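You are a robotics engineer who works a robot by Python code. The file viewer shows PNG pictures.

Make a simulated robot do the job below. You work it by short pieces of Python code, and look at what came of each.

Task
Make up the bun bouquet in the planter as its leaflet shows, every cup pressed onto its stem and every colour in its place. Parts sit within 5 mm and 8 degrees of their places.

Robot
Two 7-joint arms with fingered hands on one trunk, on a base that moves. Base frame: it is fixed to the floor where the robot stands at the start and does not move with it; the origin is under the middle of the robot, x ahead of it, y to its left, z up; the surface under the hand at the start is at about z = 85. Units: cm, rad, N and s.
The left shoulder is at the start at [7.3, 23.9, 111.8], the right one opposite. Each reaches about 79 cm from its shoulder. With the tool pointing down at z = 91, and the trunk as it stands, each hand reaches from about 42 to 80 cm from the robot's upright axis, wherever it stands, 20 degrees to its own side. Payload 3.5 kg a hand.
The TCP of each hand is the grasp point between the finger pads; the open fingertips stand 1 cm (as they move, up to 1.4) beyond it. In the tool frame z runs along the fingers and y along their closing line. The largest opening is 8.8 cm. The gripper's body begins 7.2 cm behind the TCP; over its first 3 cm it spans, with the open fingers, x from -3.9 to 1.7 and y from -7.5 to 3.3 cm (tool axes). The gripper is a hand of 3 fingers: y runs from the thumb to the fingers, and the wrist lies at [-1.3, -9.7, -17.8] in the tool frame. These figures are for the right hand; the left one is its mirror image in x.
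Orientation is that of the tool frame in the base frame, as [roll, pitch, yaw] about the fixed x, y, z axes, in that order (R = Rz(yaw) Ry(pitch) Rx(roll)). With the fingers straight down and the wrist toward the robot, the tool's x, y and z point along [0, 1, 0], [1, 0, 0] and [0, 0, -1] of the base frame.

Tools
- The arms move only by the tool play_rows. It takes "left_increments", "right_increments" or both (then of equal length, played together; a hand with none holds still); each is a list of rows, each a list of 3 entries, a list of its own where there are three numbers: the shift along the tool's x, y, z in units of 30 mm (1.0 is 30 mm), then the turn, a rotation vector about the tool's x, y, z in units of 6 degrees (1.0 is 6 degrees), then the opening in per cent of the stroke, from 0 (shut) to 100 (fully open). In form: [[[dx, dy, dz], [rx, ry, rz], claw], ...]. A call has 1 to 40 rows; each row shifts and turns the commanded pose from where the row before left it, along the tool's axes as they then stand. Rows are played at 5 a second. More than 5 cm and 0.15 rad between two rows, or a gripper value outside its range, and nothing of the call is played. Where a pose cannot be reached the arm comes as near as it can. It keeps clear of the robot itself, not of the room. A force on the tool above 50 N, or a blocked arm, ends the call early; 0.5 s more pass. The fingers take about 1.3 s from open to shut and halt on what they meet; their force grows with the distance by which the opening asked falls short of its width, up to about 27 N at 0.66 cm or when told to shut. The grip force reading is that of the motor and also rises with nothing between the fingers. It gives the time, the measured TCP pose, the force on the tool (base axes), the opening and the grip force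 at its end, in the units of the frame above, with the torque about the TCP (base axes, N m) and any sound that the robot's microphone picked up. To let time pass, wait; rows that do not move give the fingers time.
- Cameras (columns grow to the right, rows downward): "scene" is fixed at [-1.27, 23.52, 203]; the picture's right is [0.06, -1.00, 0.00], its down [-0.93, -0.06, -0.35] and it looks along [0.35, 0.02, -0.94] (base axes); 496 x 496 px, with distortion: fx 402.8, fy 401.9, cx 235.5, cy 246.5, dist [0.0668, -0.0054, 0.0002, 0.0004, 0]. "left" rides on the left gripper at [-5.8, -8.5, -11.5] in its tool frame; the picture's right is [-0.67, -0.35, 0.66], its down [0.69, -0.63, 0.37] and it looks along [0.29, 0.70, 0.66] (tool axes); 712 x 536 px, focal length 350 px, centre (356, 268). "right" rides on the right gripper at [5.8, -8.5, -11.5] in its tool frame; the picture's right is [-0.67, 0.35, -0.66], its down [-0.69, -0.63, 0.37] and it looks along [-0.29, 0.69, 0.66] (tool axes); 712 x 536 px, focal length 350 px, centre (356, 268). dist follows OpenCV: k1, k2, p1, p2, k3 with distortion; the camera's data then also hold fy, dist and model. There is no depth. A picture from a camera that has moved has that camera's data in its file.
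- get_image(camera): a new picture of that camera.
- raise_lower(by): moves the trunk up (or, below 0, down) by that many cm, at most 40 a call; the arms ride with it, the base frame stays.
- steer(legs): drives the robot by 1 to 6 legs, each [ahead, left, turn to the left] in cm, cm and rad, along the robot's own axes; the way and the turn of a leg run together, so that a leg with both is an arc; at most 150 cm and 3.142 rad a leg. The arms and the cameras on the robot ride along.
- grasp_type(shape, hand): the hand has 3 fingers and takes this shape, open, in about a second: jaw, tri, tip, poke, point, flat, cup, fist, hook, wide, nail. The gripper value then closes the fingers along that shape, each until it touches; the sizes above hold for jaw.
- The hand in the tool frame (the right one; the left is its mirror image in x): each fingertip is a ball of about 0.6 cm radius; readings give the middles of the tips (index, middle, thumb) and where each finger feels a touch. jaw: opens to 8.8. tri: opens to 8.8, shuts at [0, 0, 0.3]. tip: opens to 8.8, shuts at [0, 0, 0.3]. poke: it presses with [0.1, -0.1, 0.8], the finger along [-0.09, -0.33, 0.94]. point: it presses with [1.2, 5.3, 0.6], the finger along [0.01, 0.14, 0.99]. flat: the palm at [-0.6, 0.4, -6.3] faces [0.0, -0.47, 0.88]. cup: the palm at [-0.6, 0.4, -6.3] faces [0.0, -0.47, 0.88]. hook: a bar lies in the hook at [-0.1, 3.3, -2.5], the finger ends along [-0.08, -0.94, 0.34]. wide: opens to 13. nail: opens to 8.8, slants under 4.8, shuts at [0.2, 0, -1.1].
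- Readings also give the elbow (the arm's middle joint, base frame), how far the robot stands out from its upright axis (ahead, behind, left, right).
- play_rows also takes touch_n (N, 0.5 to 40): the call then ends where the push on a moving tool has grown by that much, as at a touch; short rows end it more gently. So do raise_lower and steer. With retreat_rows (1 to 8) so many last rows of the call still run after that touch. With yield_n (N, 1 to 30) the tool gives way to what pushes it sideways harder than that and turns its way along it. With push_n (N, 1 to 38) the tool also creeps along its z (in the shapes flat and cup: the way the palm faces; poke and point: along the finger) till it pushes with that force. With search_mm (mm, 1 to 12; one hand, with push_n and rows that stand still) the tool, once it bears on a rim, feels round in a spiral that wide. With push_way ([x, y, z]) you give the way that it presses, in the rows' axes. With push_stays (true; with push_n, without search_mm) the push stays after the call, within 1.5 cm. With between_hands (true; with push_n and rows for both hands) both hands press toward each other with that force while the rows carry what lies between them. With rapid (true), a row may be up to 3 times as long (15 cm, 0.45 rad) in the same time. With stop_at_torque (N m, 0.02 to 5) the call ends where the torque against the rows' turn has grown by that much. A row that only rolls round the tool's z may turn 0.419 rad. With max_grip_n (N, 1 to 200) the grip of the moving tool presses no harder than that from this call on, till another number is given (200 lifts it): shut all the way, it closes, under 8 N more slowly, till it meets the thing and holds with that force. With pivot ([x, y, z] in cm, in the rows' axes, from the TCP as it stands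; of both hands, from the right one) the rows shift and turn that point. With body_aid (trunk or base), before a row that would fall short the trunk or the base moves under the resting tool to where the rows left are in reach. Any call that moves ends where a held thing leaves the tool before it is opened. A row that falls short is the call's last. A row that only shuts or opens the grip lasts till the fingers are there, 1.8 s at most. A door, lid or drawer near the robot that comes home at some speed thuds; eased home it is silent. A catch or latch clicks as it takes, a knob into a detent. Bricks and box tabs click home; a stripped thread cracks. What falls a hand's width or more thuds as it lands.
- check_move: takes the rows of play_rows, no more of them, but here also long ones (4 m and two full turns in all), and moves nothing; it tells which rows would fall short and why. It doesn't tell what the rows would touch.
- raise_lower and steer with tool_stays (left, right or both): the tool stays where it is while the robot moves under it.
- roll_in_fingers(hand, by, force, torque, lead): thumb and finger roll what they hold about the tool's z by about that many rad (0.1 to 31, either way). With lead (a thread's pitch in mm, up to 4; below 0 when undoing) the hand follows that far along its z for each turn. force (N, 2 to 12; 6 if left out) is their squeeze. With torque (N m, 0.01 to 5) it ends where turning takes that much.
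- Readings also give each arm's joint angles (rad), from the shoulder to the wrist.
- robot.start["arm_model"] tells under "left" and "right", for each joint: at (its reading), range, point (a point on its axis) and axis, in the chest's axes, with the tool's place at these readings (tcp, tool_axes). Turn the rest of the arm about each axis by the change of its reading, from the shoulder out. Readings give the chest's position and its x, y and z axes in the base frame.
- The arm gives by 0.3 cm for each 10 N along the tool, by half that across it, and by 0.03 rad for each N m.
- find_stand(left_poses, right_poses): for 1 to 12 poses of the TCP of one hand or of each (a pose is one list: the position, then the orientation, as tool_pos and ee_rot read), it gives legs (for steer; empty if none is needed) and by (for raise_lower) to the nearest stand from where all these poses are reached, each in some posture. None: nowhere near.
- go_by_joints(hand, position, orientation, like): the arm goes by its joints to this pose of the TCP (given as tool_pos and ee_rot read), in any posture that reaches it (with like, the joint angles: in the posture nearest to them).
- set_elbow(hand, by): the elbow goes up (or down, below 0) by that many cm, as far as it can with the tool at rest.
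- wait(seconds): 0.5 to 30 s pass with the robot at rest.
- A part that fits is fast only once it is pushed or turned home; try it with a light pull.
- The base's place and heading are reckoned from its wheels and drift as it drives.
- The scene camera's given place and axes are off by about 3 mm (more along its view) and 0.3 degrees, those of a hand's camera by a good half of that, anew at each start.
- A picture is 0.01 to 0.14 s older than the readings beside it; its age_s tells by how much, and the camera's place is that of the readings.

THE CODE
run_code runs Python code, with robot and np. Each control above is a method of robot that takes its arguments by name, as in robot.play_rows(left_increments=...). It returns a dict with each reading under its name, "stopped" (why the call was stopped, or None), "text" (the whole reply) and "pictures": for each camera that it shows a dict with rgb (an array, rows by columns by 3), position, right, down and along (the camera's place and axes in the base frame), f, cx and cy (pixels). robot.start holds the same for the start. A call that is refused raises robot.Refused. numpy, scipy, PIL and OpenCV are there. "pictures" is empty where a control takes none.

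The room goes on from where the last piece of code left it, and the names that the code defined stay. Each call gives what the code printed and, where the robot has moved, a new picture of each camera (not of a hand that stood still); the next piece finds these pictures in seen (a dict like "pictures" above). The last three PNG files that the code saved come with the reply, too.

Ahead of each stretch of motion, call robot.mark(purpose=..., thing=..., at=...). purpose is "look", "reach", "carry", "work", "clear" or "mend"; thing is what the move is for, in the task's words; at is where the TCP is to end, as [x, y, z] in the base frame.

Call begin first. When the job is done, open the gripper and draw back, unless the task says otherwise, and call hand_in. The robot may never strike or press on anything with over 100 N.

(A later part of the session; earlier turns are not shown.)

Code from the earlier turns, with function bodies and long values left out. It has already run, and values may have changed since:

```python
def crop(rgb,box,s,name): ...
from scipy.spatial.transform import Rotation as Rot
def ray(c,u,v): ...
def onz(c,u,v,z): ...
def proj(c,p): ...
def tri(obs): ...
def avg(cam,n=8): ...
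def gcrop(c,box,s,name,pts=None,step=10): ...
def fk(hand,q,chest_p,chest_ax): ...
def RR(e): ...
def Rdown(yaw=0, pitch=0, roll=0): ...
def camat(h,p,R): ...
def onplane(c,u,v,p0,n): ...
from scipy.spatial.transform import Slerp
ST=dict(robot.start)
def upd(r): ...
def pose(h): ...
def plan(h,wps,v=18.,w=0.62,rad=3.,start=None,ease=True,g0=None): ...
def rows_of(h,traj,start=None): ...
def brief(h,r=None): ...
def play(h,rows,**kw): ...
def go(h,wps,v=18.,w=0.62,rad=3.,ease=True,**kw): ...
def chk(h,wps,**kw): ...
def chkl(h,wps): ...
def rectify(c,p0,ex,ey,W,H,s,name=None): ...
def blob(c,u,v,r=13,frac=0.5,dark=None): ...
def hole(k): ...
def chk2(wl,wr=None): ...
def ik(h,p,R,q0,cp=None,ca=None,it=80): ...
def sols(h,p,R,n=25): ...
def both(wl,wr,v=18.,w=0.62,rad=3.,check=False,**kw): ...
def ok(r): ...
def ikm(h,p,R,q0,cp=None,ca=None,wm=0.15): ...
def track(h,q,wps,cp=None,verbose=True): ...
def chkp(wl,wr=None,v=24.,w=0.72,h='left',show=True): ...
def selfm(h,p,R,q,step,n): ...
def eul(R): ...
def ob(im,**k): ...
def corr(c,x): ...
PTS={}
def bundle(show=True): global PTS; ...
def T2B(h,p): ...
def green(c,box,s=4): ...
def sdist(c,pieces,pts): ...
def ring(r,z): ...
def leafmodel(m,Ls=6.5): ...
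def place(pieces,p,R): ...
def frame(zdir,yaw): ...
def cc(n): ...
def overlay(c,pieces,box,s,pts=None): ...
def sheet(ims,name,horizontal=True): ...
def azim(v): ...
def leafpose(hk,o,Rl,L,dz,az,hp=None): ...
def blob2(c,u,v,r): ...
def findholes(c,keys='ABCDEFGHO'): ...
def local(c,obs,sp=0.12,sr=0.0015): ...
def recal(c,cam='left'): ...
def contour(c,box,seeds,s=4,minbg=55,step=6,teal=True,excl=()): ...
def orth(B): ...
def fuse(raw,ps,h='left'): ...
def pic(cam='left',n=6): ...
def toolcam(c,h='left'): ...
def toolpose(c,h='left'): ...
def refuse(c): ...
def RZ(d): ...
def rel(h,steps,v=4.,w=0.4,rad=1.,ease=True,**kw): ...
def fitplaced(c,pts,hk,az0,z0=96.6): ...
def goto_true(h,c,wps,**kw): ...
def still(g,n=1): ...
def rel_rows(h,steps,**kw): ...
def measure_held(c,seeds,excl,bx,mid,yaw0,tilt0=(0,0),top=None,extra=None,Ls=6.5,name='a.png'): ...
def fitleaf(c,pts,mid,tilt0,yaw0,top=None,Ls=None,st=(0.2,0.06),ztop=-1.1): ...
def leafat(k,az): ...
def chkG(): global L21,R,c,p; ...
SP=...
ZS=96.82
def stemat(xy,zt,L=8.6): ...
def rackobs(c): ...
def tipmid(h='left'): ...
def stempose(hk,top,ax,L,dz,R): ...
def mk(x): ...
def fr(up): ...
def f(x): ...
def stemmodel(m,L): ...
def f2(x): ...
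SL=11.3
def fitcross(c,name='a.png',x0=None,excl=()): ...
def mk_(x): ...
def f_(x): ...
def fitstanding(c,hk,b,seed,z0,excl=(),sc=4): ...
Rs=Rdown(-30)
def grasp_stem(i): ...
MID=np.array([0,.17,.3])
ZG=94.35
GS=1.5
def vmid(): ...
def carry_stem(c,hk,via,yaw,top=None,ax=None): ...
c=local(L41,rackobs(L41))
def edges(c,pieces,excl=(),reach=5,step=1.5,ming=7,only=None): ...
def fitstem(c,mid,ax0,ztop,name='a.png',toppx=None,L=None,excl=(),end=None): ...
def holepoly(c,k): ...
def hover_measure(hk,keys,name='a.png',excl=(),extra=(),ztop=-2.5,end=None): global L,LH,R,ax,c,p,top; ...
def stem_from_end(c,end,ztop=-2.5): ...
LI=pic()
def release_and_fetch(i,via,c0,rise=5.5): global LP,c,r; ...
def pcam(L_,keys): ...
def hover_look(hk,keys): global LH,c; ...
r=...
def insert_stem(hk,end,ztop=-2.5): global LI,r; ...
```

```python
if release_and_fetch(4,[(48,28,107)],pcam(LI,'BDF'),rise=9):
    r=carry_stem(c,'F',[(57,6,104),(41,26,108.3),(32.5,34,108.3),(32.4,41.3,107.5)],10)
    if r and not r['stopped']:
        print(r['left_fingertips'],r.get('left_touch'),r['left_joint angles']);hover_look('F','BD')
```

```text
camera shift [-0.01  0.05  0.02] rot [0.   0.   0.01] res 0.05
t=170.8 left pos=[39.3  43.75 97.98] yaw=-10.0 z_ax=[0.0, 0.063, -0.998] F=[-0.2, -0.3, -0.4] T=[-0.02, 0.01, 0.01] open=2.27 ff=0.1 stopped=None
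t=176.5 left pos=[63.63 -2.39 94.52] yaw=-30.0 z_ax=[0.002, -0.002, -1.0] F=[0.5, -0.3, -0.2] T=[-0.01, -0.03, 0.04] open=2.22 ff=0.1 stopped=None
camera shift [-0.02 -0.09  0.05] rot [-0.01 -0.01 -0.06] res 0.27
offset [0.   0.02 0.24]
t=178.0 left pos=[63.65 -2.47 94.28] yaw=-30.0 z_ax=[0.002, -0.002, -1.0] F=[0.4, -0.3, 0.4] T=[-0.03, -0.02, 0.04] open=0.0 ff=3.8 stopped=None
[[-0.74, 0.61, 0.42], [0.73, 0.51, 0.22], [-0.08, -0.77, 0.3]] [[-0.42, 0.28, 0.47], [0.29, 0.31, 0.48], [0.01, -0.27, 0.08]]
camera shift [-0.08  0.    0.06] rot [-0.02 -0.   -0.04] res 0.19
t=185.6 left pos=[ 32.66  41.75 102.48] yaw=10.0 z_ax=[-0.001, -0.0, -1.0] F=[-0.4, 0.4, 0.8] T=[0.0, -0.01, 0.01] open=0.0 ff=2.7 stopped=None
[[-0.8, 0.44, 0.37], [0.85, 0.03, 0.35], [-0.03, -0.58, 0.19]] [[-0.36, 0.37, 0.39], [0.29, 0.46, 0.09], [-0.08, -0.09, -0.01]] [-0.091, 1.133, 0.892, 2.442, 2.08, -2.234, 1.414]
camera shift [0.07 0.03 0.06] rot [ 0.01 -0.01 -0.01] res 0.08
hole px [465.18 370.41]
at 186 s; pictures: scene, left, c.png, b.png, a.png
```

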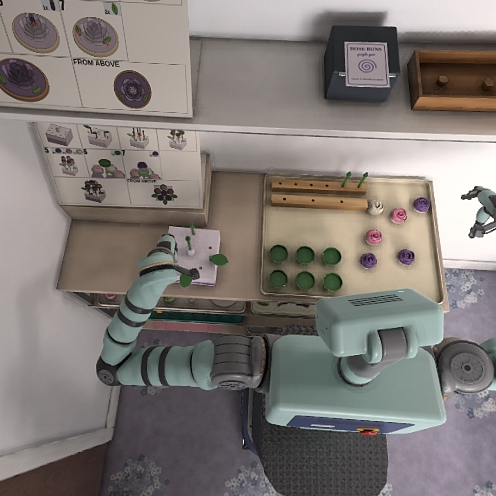

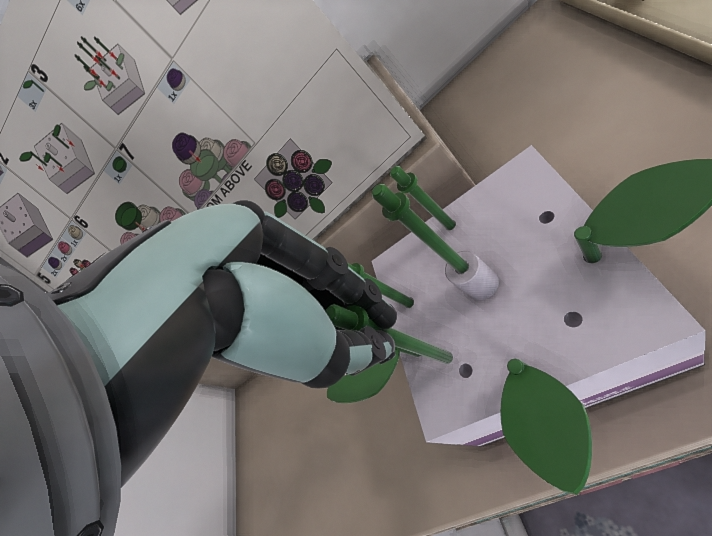

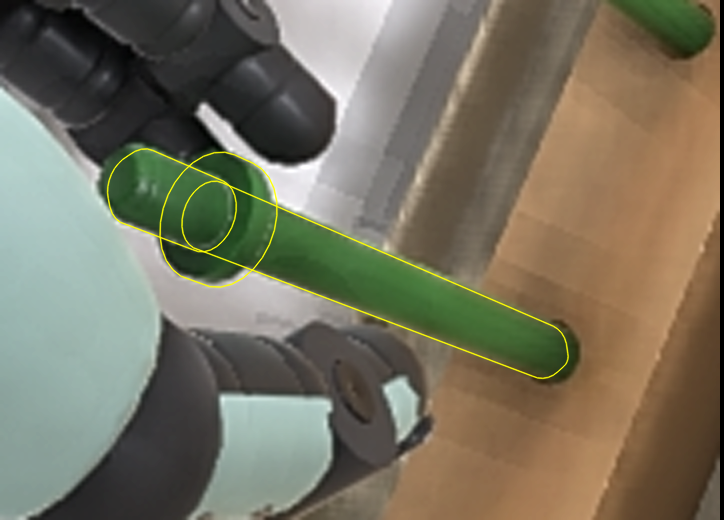

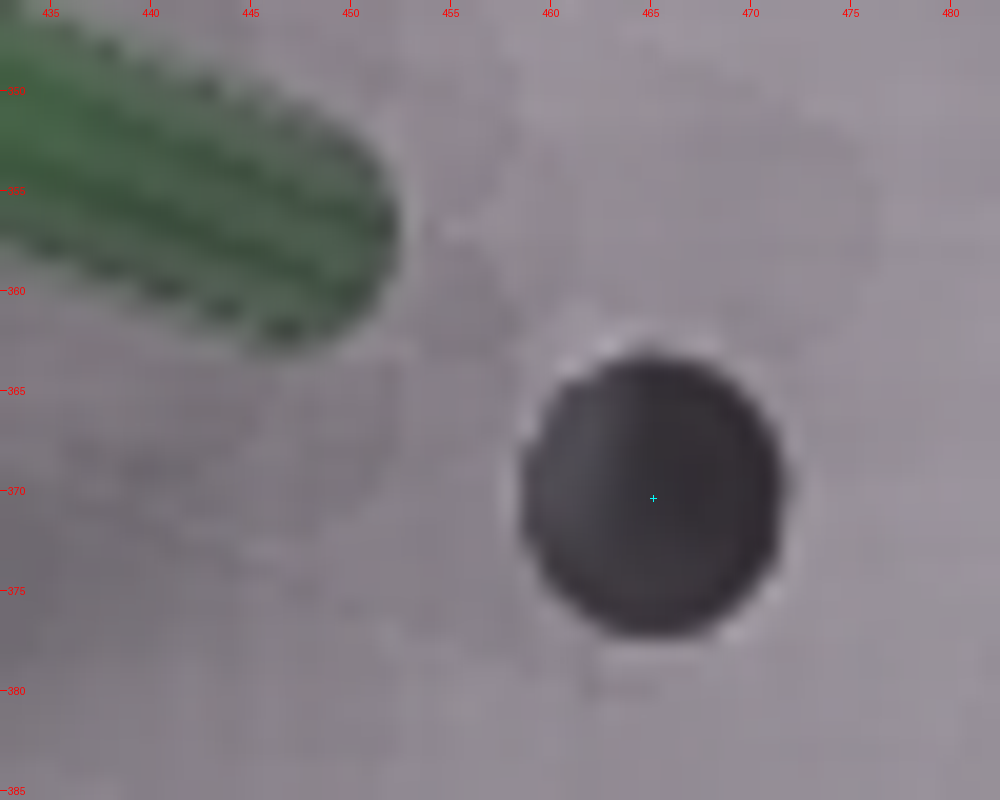

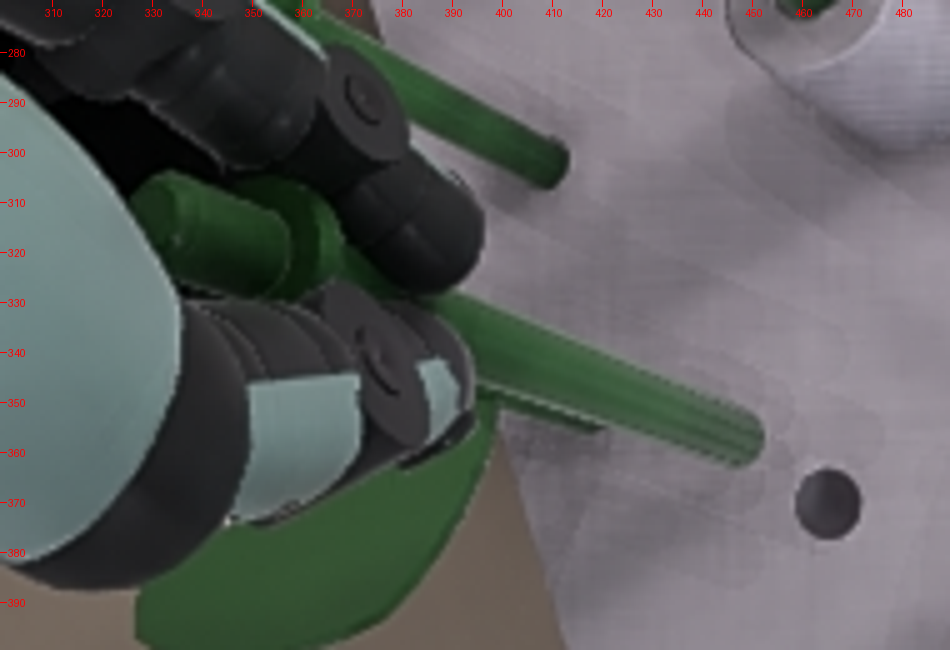

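```python
top,ax=stem_from_end(LH,(446.7,356.9),-2.45);p,R=toolpose(c);print('top',top,'tip - hole',p+R@(top-ax*SL)-PTS['hF'],'axis',R@ax,ST['left_elbow'])
pn,Rn=stempose('F',top,ax,SL,.5,R)
robot.mark(purpose='carry',thing='stem',at=pn.tolist())
r=goto_true('left',c,[(pn,Rn,GS)],v=2.5,w=.2);print(r['left_fingertips'],r.get('left_touch'),r['left_joint angles'])
hover_look('F','BD')
```

```text
top [-0.05  0.   -2.44] tip - hole [0.86 0.32 0.77] axis [-0.08 -0.04  1.  ] [4.04, 52.2, 101.36]
t=186.9 left pos=[ 32.56  41.71 102.34] yaw=9.9 z_ax=[-0.081, -0.034, -0.996] F=[0.3, -1.0, -0.8] T=[0.0, -0.02, -0.01] open=0.0 ff=2.5 stopped=None
[[-0.8, 0.44, 0.37], [0.85, 0.03, 0.35], [-0.03, -0.58, 0.19]] [[-0.44, 0.36, 0.44], [0.33, 0.4, 0.15], [0.03, -0.02, 0.03]] [-0.115, 1.203, 0.874, 2.386, 2.149, -2.22, 1.436]
camera shift [0.01 0.07 0.03] rot [-0.   -0.01  0.  ] res 0.05
hole px [452.24 359.31]
at 187 s; pictures: scene, left, b.png, a.png
```

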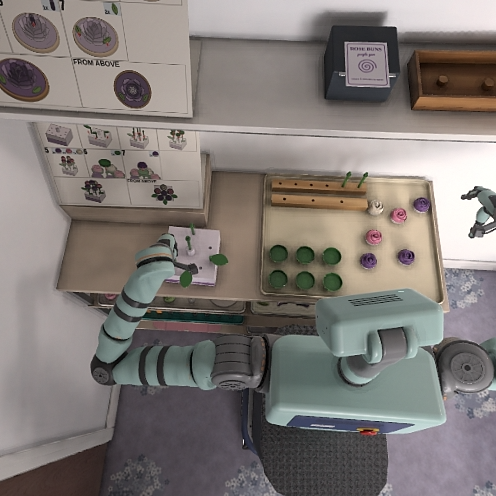

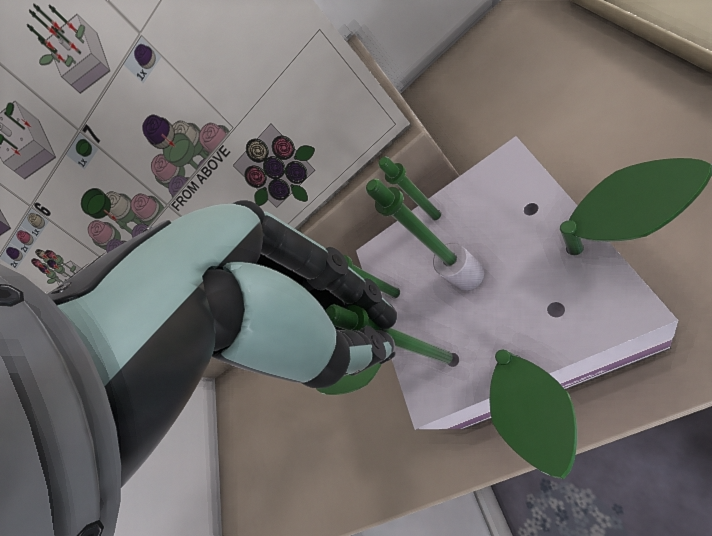

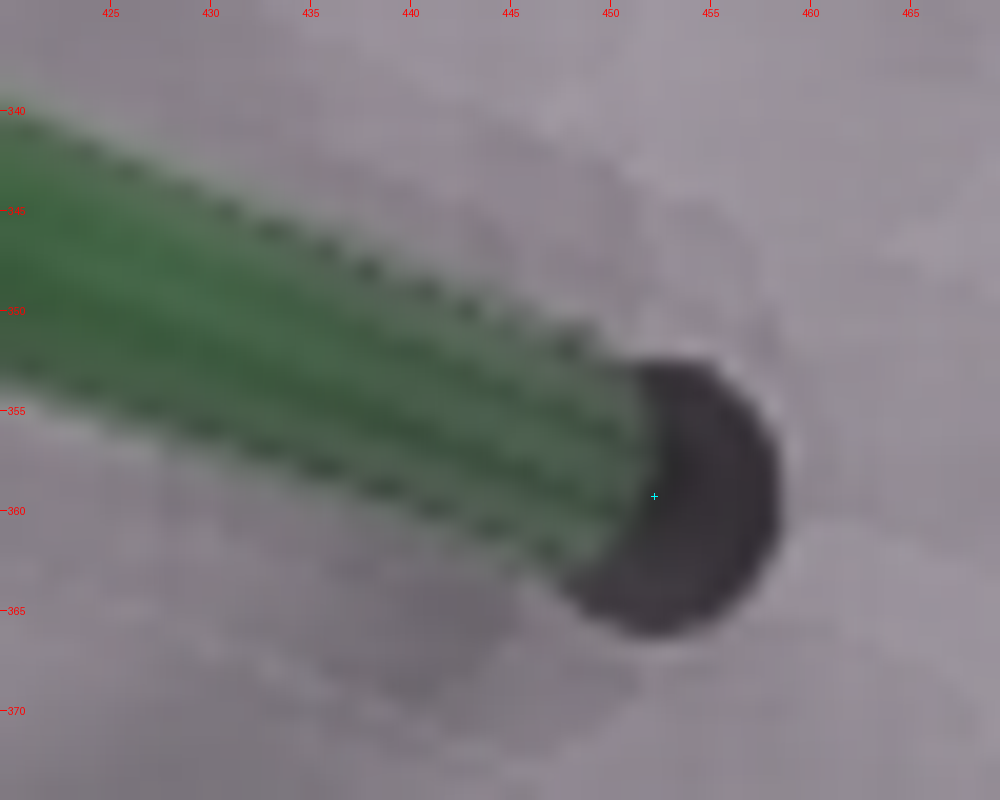

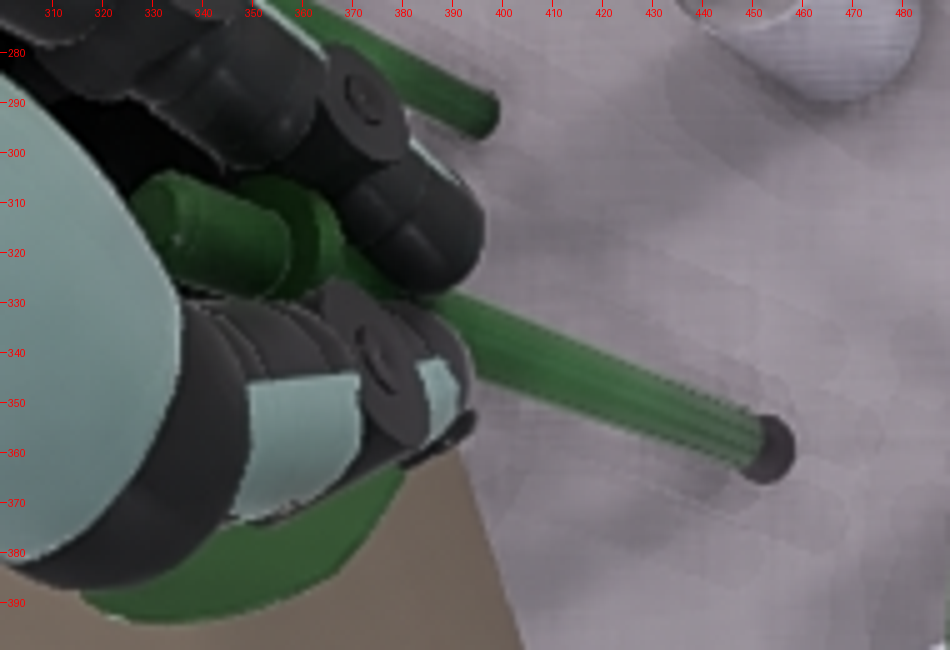

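```python
insert_stem('F',(446.7,356.9),-2.45);print(r['left_joint angles'],r['left_elbow'])
```

```text
top [-0.05  0.   -2.44] tip - hole [-0.01 -0.05  0.57] axis [-0. -0.  1.]
t=190.2 left pos=[32.44 41.93 97.85] yaw=10.0 z_ax=[-0.081, -0.037, -0.996] F=[-0.1, -0.4, 1.7] T=[-0.03, 0.0, 0.01] open=0.0 ff=3.0 stopped=stopped in row 13 (left hand): the force on the tool changed by as much as was asked; the commanded pose now lies on the row's line, as far along as the tool got
[[-0.8, 0.44, 0.37], [0.85, 0.03, 0.35], [0.06, -0.5, 0.19]] [[-0.39, 0.47, 0.42], [0.41, 0.35, 0.21], [0.0, -0.1, 0.07]] depth 3.93
[-0.108, 1.042, 0.78, 2.423, 1.991, -2.22, 1.356] [3.31, 51.14, 98.88]
at 190 s; pictures: scene, left, b.png
```

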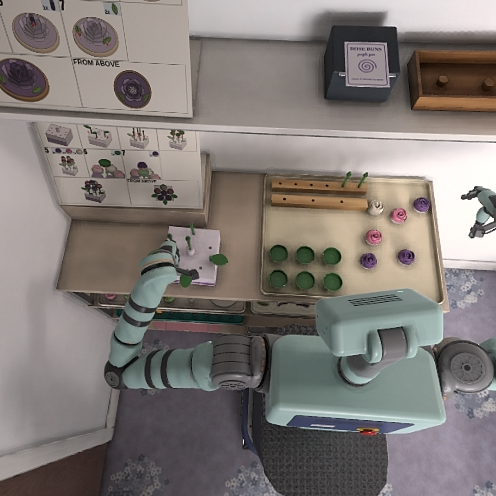

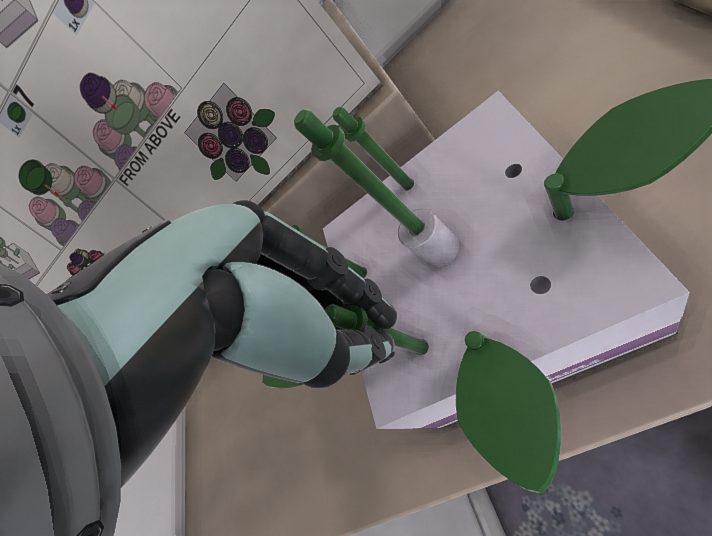

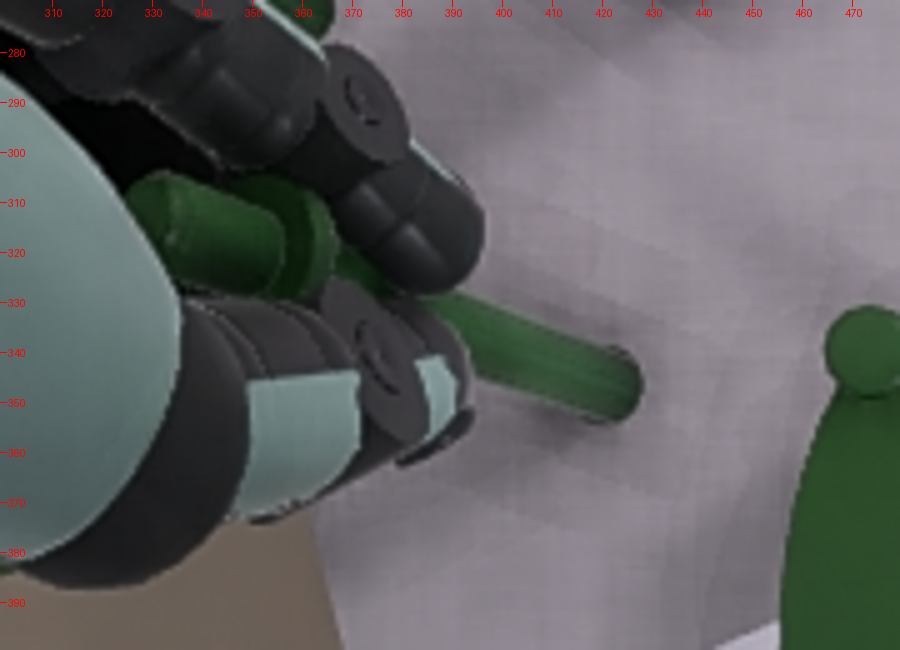

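```python
c=pcam(LI,'BD');p,R=toolpose(c)
robot.mark(purpose='clear',thing='stem',at=(p+[0,0,9]).tolist())
r=play('left',still(12)+still(26))
robot.mark(purpose='reach',thing='fifth stem',at=[44,21,110])
r=goto_true('left',c,[(p+[0,0,9.5],R,26,10),((44,21,110),Rs,28)],v=20,rad=2.5)
print(r['left_joint angles'],r['left_elbow'])
```

```text
camera shift [ 0.08 -0.03  0.03] rot [ 0.01 -0.   -0.  ] res 0.06
t=191.9 left pos=[32.62 41.99 97.8 ] yaw=10.0 z_ax=[-0.081, -0.037, -0.996] F=[-0.4, 0.6, -0.3] T=[0.0, -0.01, -0.05] open=2.36 ff=0.0 stopped=None
t=195.2 left pos=[ 44.01  20.89 110.  ] yaw=-29.8 z_ax=[-0.01, -0.005, -1.0] F=[-0.7, 0.7, -0.5] T=[-0.01, -0.01, 0.03] open=2.54 ff=0.0 stopped=None
[1.22, 1.395, -0.424, 2.19, 2.115, -1.749, 1.133] [23.3, 49.32, 115.39]
at 195 s; pictures: scene, left
```

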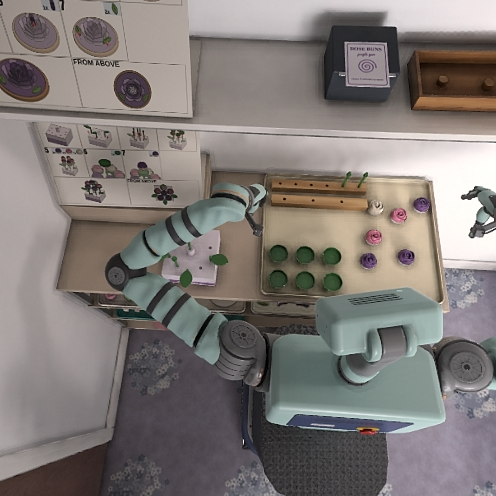

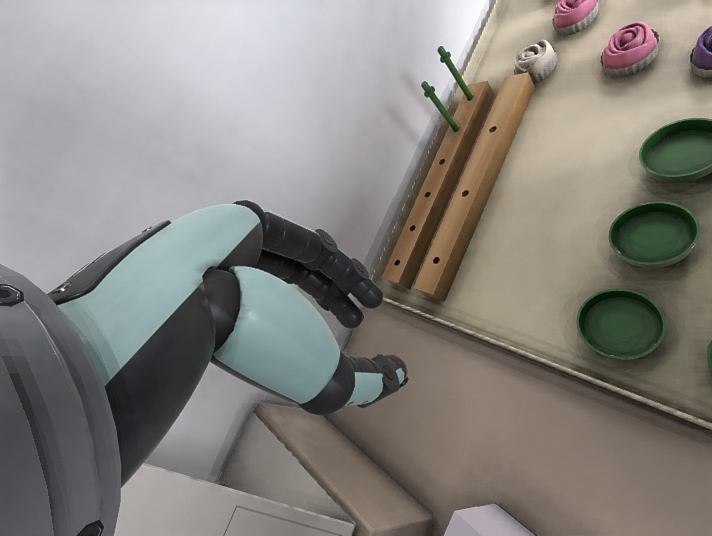

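```python
L42=pic();c=local(L42,rackobs(L42))
r=upd(robot.set_elbow(hand='left',by=9));brief('left');print(r['left_joint angles'],r['left_elbow'])
def fetch(i,c0,pre):
    global r,c,LP
    pg=grasp_stem(i);robot.mark(purpose='reach',thing='next stem',at=pg.tolist())
    r=goto_true('left',c0,pre+[(pg+[-.3,.3,7],Rs,28),(pg,Rs,24,8)],v=21,rad=2.5);print(r['left_elbow'])
    LP=pic();c=local(LP,rackobs(LP));p,R=toolpose(c)
    sheet([overlay(c,stemat(SP[i],ZS),(300,270,480,400),4)],'c.png')
    d=R.T@(np.r_[SP[i],ZG-.3]-p)-MID;print('offset',d)
    if np.linalg.norm(d)>.5: return False
    r=play('left',[[(d/3).tolist(),[0,0,0],14]]+still(GS),max_grip_n=4);print(r['left_fingertips'],r.get('left_touch'))
    LP=pic();c=local(LP,rackobs(LP))
    return bool(r.get('left_touch')) and all(t is not None for t in r['left_touch'])
if r['left_elbow'][2]>121:
  L42=pic();c=local(L42,rackobs(L42))
  if fetch(5,c,[]):
    r=carry_stem(c,'B',[(58,1,104),(42,27,104)],12)
    if r and not r['stopped']:
        print(r['left_fingertips'],r.get('left_touch'),r['left_joint angles'],r['left_elbow']);hover_look('B','D')
```

```text
camera shift [ 0.04 -0.03  0.01] rot [ 0.01 -0.01 -0.01] res 0.13
t=196.6 left pos=[ 44.    20.9  110.05] yaw=-29.7 z_ax=[-0.008, -0.006, -1.0] F=[-0.2, -0.3, -0.5] T=[0.03, 0.01, 0.01] open=2.54 ff=0.1 stopped=None
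[1.796, 1.635, -1.171, 2.218, 2.079, -1.311, 0.935] [19.25, 49.94, 123.69]
camera shift [ 0.02 -0.04 -0.01] rot [ 0.01 -0.   -0.01] res 0.12
t=200.7 left pos=[63.62 -7.15 94.36] yaw=-29.8 z_ax=[0.003, 0.003, -1.0] F=[-0.5, 0.2, 0.0] T=[-0.01, -0.01, 0.0] open=2.28 ff=0.0 stopped=None
[38.24, 21.96, 114.37]
camera shift [ 0.02 -0.03  0.  ] rot [ 0.01 -0.   -0.  ] res 0.02
offset [-0.15  0.09  0.02]
t=202.3 left pos=[63.68 -7.46 94.28] yaw=-29.8 z_ax=[0.003, 0.003, -1.0] F=[-0.2, -0.3, -0.1] T=[0.05, -0.03, -0.02] open=0.26 ff=3.3 stopped=None
[[-0.71, 0.44, 0.23], [0.9, 0.41, 0.41], [0.07, -0.9, 0.19]] [[-0.38, 0.3, 0.38], [0.38, 0.18, 0.32], [0.01, -0.38, 0.14]]
camera shift [0. 0. 0.] rot [ 0. -0.  0.] res 0.00
t=207.6 left pos=[ 38.9   33.19 102.78] yaw=11.6 z_ax=[-0.002, -0.002, -1.0] F=[0.6, -0.7, -0.3] T=[0.01, 0.02, 0.0] open=0.02 ff=4.2 stopped=None
[[-0.8, 0.48, 0.34], [0.72, 0.26, 0.29], [0.06, -0.87, 0.22]] [[-0.38, 0.15, 0.22], [0.37, 0.26, 0.27], [0.04, -0.31, 0.25]] [1.562, 2.026, -1.216, 2.512, 1.714, -1.36, 1.602] [8.06, 51.91, 123.51]
camera shift [-0.01 -0.05 -0.02] rot [ 0.    0.01 -0.01] res 0.03
hole px [473.04 371.09]
at 208 s; pictures: scene, left, c.png, b.png, a.png
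```

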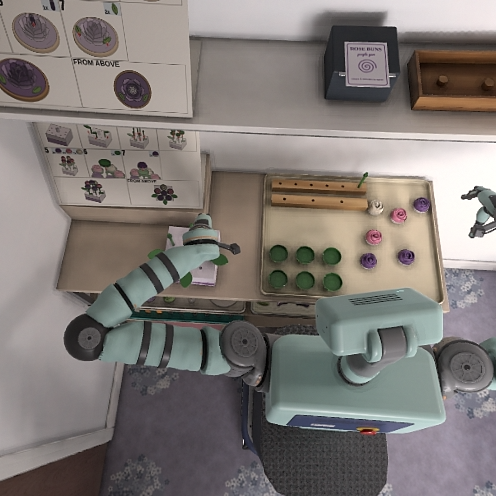

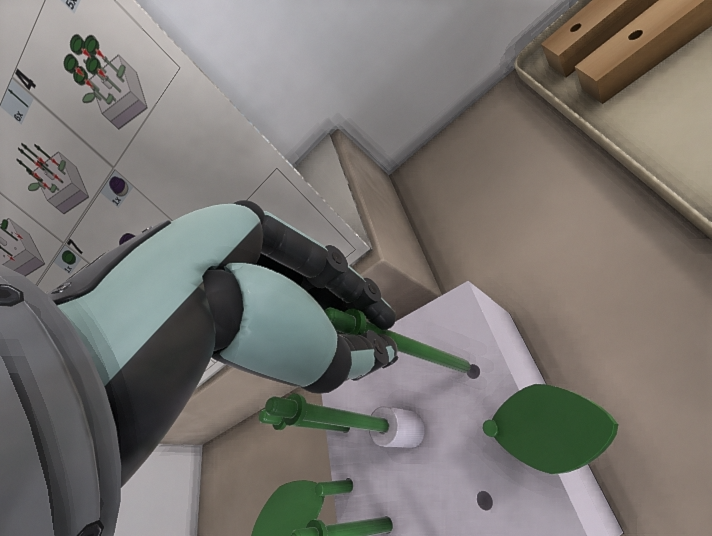

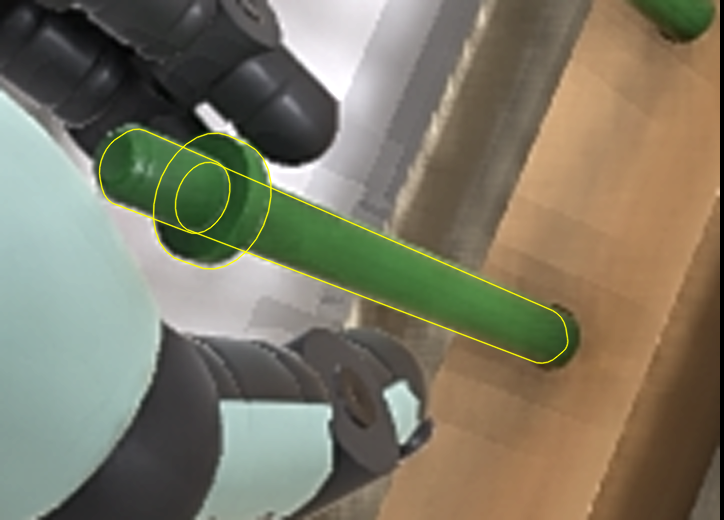

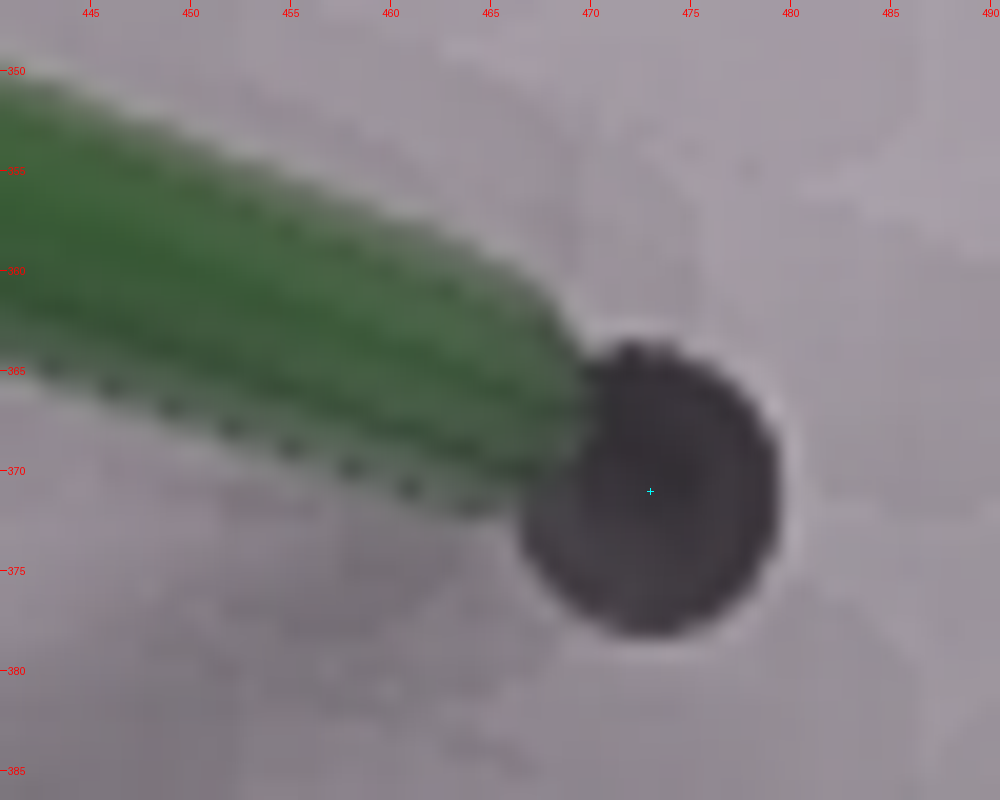

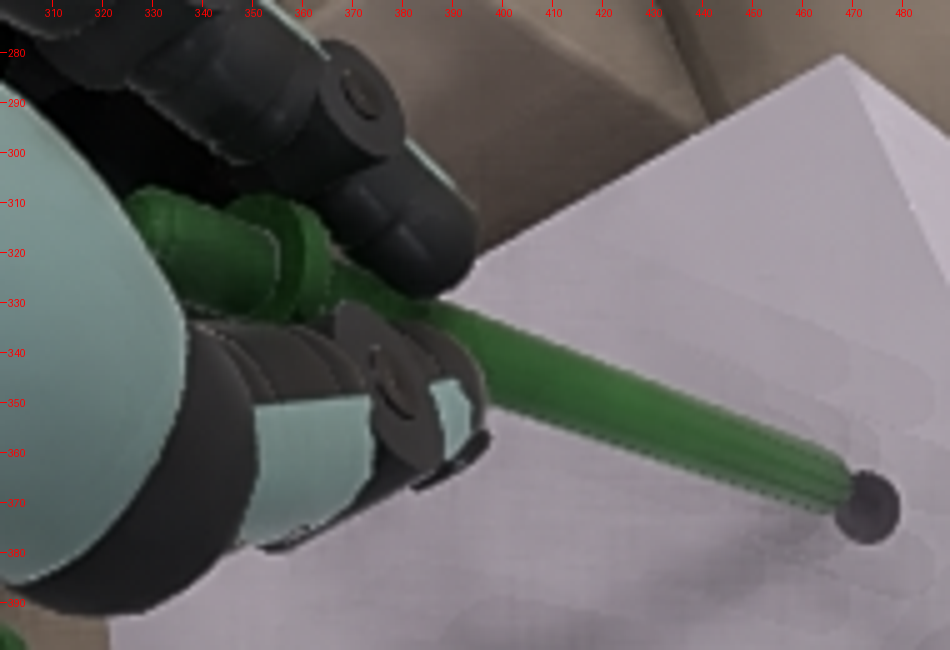

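```python
def insert_stem(hk,end,ztop=-2.5,dyaw=0):
    global r,LI
    top,ax=stem_from_end(LH,end,ztop);p,R=toolpose(c)
    print('top',top,'tip - hole',p+R@(top-ax*SL)-PTS['h'+hk],'axis',R@ax)
    pn,Rn=stempose(hk,top,ax,SL,.35,R);pe,Re=stempose(hk,top,ax,SL,-4.1,RZ(dyaw)@Rn)
    robot.mark(purpose='carry',thing='stem',at=pe.tolist())
    r=goto_true('left',c,[(pn,Rn,GS),(pe,Re,GS)],v=2.3,w=.2,rad=.12,touch_n=2.2)
    if r is None: return
    p,R=pose('left');print(r['left_fingertips'],r.get('left_touch'),'depth %.2f'%(PTS['h'+hk][2]-(p+R@(top-ax*SL))[2]),r['left_joint angles'],r['left_elbow'])
    LI=pic();gcrop(LI,(300,270,480,400),5,'b.png')
insert_stem('B',(463.6,365.5),dyaw=-14)
```

```text
top [ 0.12 -0.02 -2.5 ] tip - hole [ 0.04 -0.12  1.06] axis [0.   0.05 1.  ]
t=209.1 left pos=[ 38.77  32.64 101.66] yaw=10.3 z_ax=[0.004, 0.047, -0.999] F=[0.0, -0.5, -0.1] T=[0.0, -0.02, 0.01] open=0.17 ff=3.4 stopped=stopped in row 5 (left hand): the force on the tool changed by as much as was asked; the commanded pose now lies on the row's line, as far along as the tool got
[[-0.8, 0.48, 0.34], [0.85, 0.21, 0.22], [0.06, -0.87, 0.22]] [[-0.41, 0.34, 0.39], [0.27, 0.09, 0.3], [-0.06, -0.28, 0.3]] depth 0.05 [0.782, 2.044, -0.471, 2.513, 1.662, -1.29, 1.646] [8.41, 51.01, 125.48]
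at 209 s; pictures: scene, left, b.png
```

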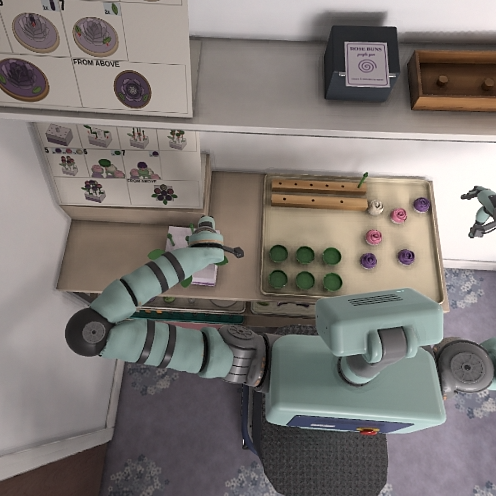

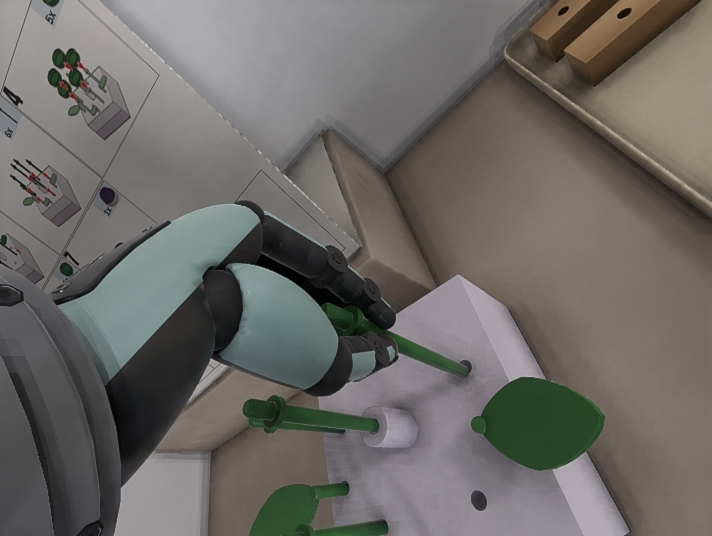

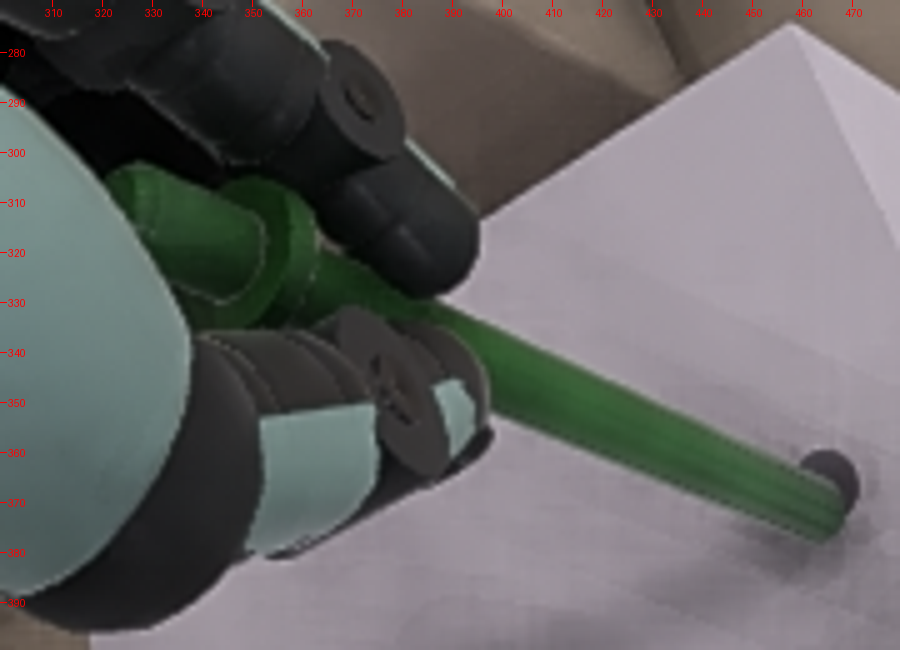

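```python
c=pcam(LI,'D');p,R=toolpose(c);tip=onz(c,463.8,372.6,92.91);print('tip',tip-PTS['hB'])
g=p+R@vmid();axw=(g-tip)/np.linalg.norm(g-tip);print(axw,np.linalg.norm(g-tip))
ax=R.T@axw;top=R.T@(tip-p)+ax*SL;print(top)
pn,Rn=stempose('B',top,ax,SL,.65,RZ(-16)@R)
robot.mark(purpose='mend',thing='stem',at=pn.tolist())
r=goto_true('left',c,[(p+[0,0,.7],RZ(-4)@R,GS),(pn,Rn,GS)],v=2.5,w=.3,rad=.2);print(r['left_fingertips'],r.get('left_touch'),r['left_joint angles'],r['left_elbow'])
hover_look('B','D')
```

```text
camera shift [-0.    0.08  0.04] rot [-0.   -0.01  0.01] res 0.04
tip [-0.28  0.21 -0.  ]
[ 0.02 -0.03  1.  ] 8.477659919790765
[ 0.06  0.04 -2.52]
t=211.6 left pos=[ 38.79  32.71 102.24] yaw=-5.8 z_ax=[0.035, 0.008, -0.999] F=[-0.2, 0.1, 0.4] T=[-0.01, 0.03, 0.02] open=0.0 ff=2.8 stopped=None
[[-0.8, 0.48, 0.34], [0.74, 0.15, 0.32], [0.06, -0.87, 0.22]] [[-0.44, 0.35, 0.31], [0.28, 0.13, 0.36], [-0.01, -0.35, 0.24]] [0.876, 2.201, -0.674, 2.473, 1.681, -0.833, 1.105] [5.14, 49.45, 128.42]
camera shift [-0.05 -0.04 -0.02] rot [-0.    0.01 -0.01] res 0.03
hole px [466.08 376.34]
at 212 s; pictures: scene, left, b.png, a.png
```

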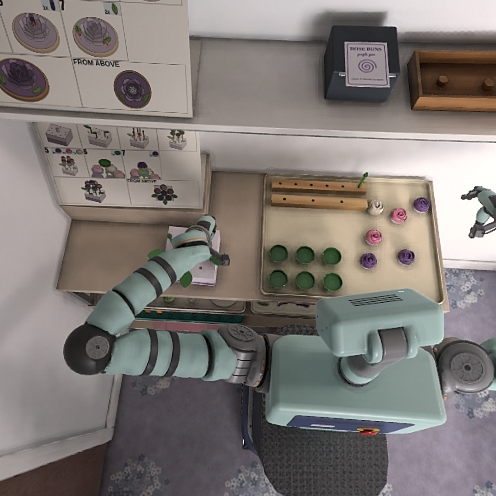

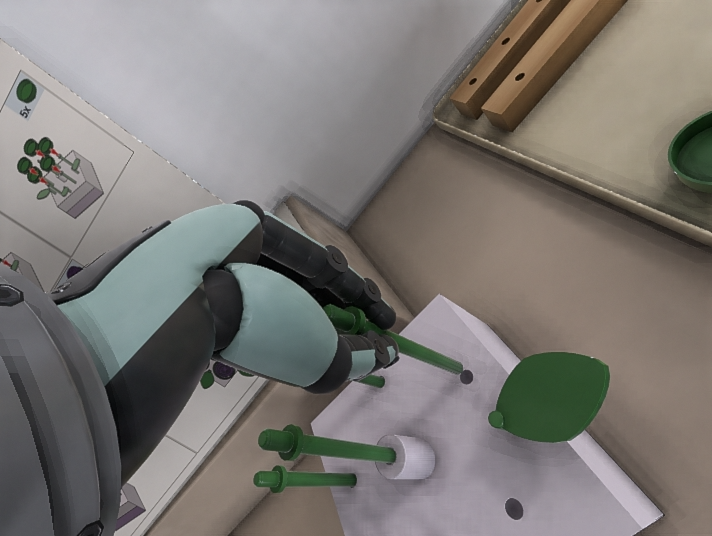

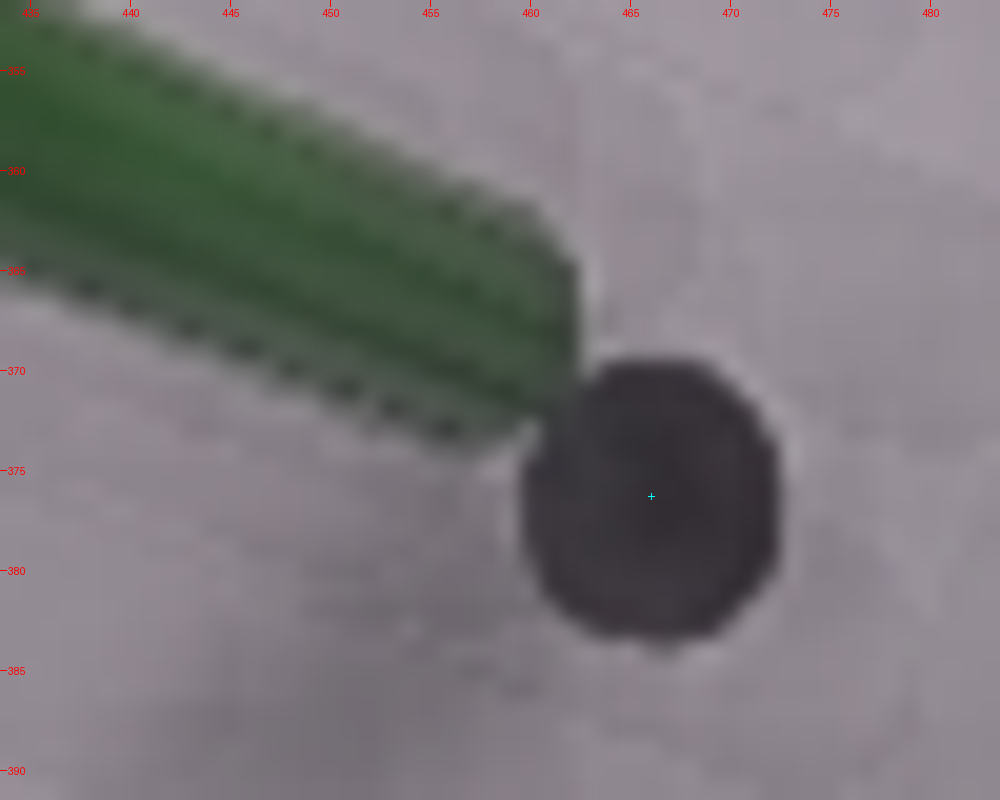

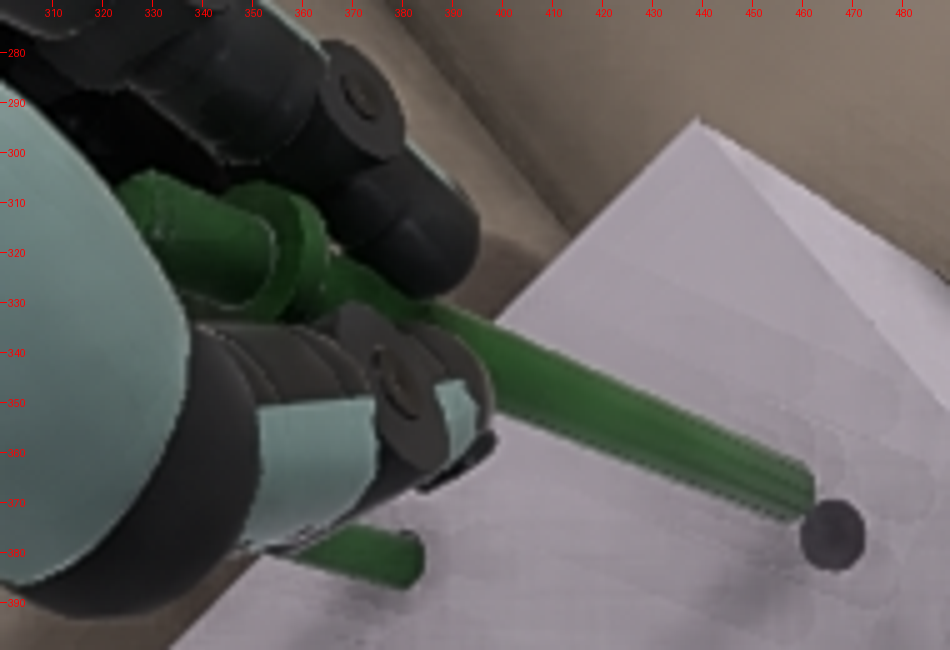

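```python
insert_stem('B',(456.5,367.6),-2.5,dyaw=-13)
```

```text
top [-0.02 -0.08 -2.5 ] tip - hole [ 0.36 -0.12  0.53] axis [-0.05 -0.01  1.  ]
t=214.6 left pos=[38.81 32.91 97.64] yaw=-18.8 z_ax=[-0.013, 0.0, -1.0] F=[-0.7, -0.2, 0.2] T=[0.01, 0.0, -0.02] open=0.0 ff=3.5 stopped=None
[[-0.8, 0.48, 0.34], [0.74, 0.15, 0.32], [0.06, -0.87, 0.22]] [[-0.37, 0.33, 0.29], [0.31, 0.16, 0.18], [-0.05, -0.31, 0.24]] depth 4.07 [0.827, 2.124, -0.808, 2.409, 1.698, -0.66, 0.702] [7.29, 50.92, 126.63]
at 215 s; pictures: scene, left, b.png
```

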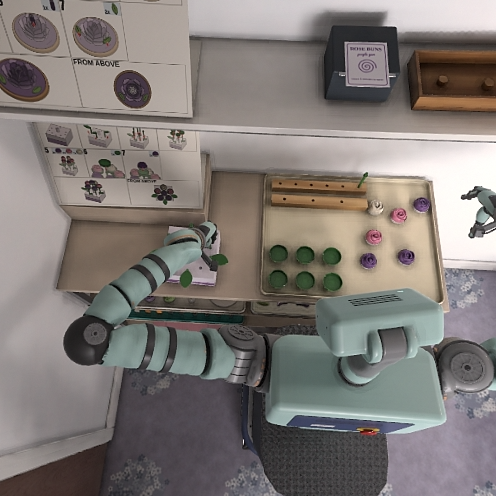

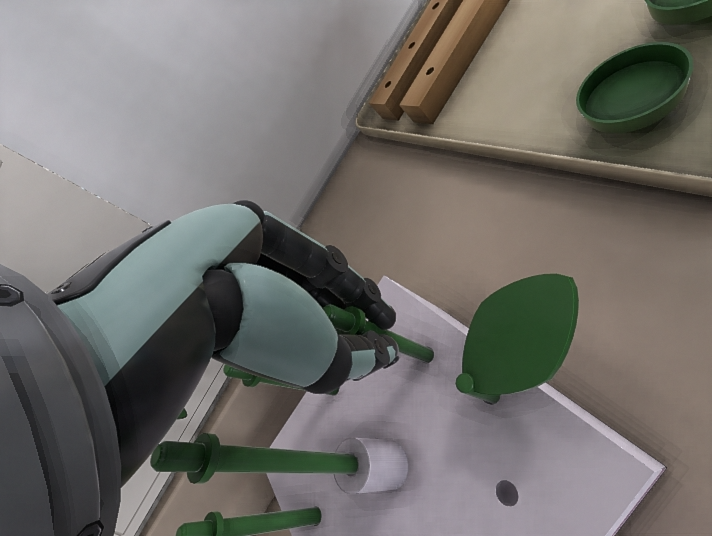

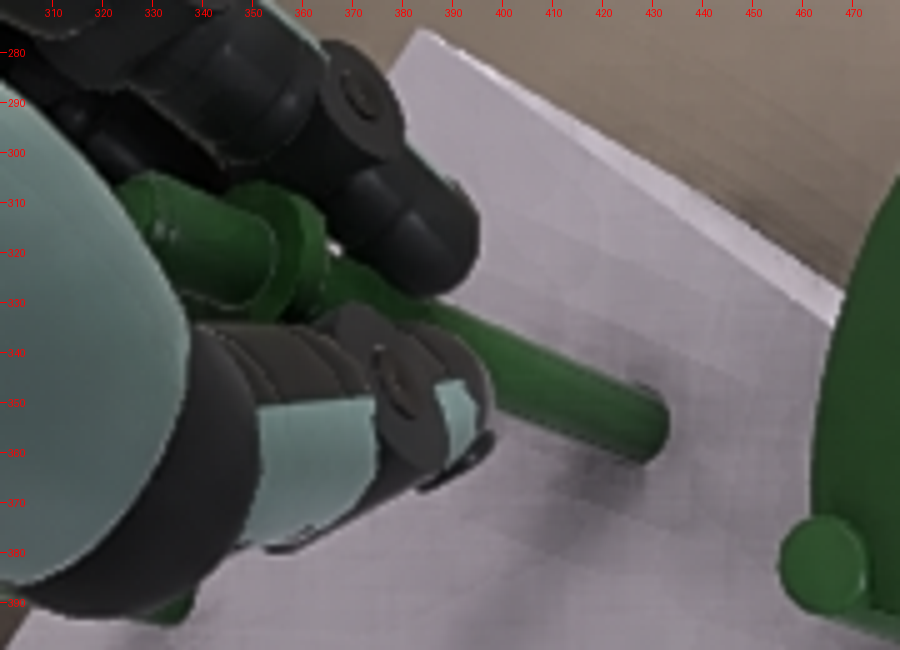

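```python
c=pcam(LI,'D');p,R=toolpose(c)
robot.mark(purpose='clear',thing='stem',at=(p+[2,-5,10]).tolist())
r=play('left',still(12)+still(28))
r=goto_true('left',c,[(p+[0,0,6],R,28,10),(p+[2,-5,10],Rdown(-25),28)],v=16,rad=2);print(r['left_joint angles'],r['left_elbow'])
def jpath(h,tgt,Rt,q0,n=9):
    cp,ca=ST['chest position'],ST['chest axes'];qn=np.array(ST[h+'_joint angles']);qp,e=ikm(h,np.array(tgt,float),Rt,np.array(q0));print(qp,'err %.2f'%e)
    for s_ in np.linspace(0,1,n):
        q=qn+(qp-qn)*s_;p_,R_,pts_=fk(h,q,cp,ca);print('  ',p_,'zax',R_[:,2],'elbow',pts_[3],'wrist',pts_[5])
    return qp
chkp([((60,-8,104),Rs),(grasp_stem(6)+[0,0,7],Rs),(grasp_stem(6),Rs)],v=21,w=.62)
qp=jpath('left',(60,-9,104),Rs,[1.95,.45,-1.7,1.1,1.9,-1,.9])
```

```text
camera shift [ 0.04 -0.03 -0.  ] rot [ 0.01 -0.   -0.  ] res 0.02
t=216.0 left pos=[38.81 32.91 97.64] yaw=-18.6 z_ax=[-0.014, -0.0, -1.0] F=[-0.5, 0.0, 0.6] T=[0.02, 0.0, -0.01] open=2.3 ff=0.1 stopped=None
t=218.1 left pos=[ 40.9   27.9  107.55] yaw=-25.1 z_ax=[0.002, 0.001, -1.0] F=[0.2, -0.3, 0.2] T=[-0.01, -0.01, -0.02] open=2.32 ff=0.1 stopped=None
[0.948, 1.923, -0.435, 2.297, 2.108, -1.171, 0.761] [10.53, 51.77, 123.51]
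  n=13 ['every row is in reach']
[ 2.09  0.47 -1.66  1.2   1.92 -1.04  1.01] err 0.00
   [ 40.6   27.67 107.77] zax [ 0.  0. -1.] elbow [ 10.67  51.7  123.43] wrist [ 32.3   32.9  125.53]
   [ 44.9   25.5  107.97] zax [-0.01 -0.17 -0.98] elbow [ 15.07  51.97 120.15] wrist [ 36.7   33.6  124.66]
   [ 48.92  22.1  107.59] zax [-0.05 -0.3  -0.95] elbow [ 20.07  50.75 117.88] wrist [ 41.38  32.3  123.44]
   [ 52.39  17.46 106.85] zax [-0.1  -0.36 -0.93] elbow [ 25.16  48.09 116.81] wrist [ 45.85  28.91 122.27]
   [ 55.08  11.91 105.89] zax [-0.15 -0.37 -0.92] elbow [ 29.81  44.14 116.95] wrist [ 49.56  23.75 121.42]
   [ 56.93   6.01 104.86] zax [-0.18 -0.33 -0.93] elbow [ 33.56  39.12 118.14] wrist [ 52.12  17.38 120.97]
   [ 58.14   0.34 103.96] zax [-0.18 -0.24 -0.95] elbow [ 36.02  33.33 120.13] wrist [ 53.36  10.43 120.9 ]
   [ 59.06  -4.69 103.51] zax [-0.12 -0.13 -0.98] elbow [ 37.    27.08 122.53] wrist [ 53.34   3.49 121.17]
   [ 60.  -9. 104.] zax [ 0.  0. -1.] elbow [ 36.42  20.71 124.95] wrist [ 52.24  -3.06 121.79]
at 218 s; pictures: scene, left
```

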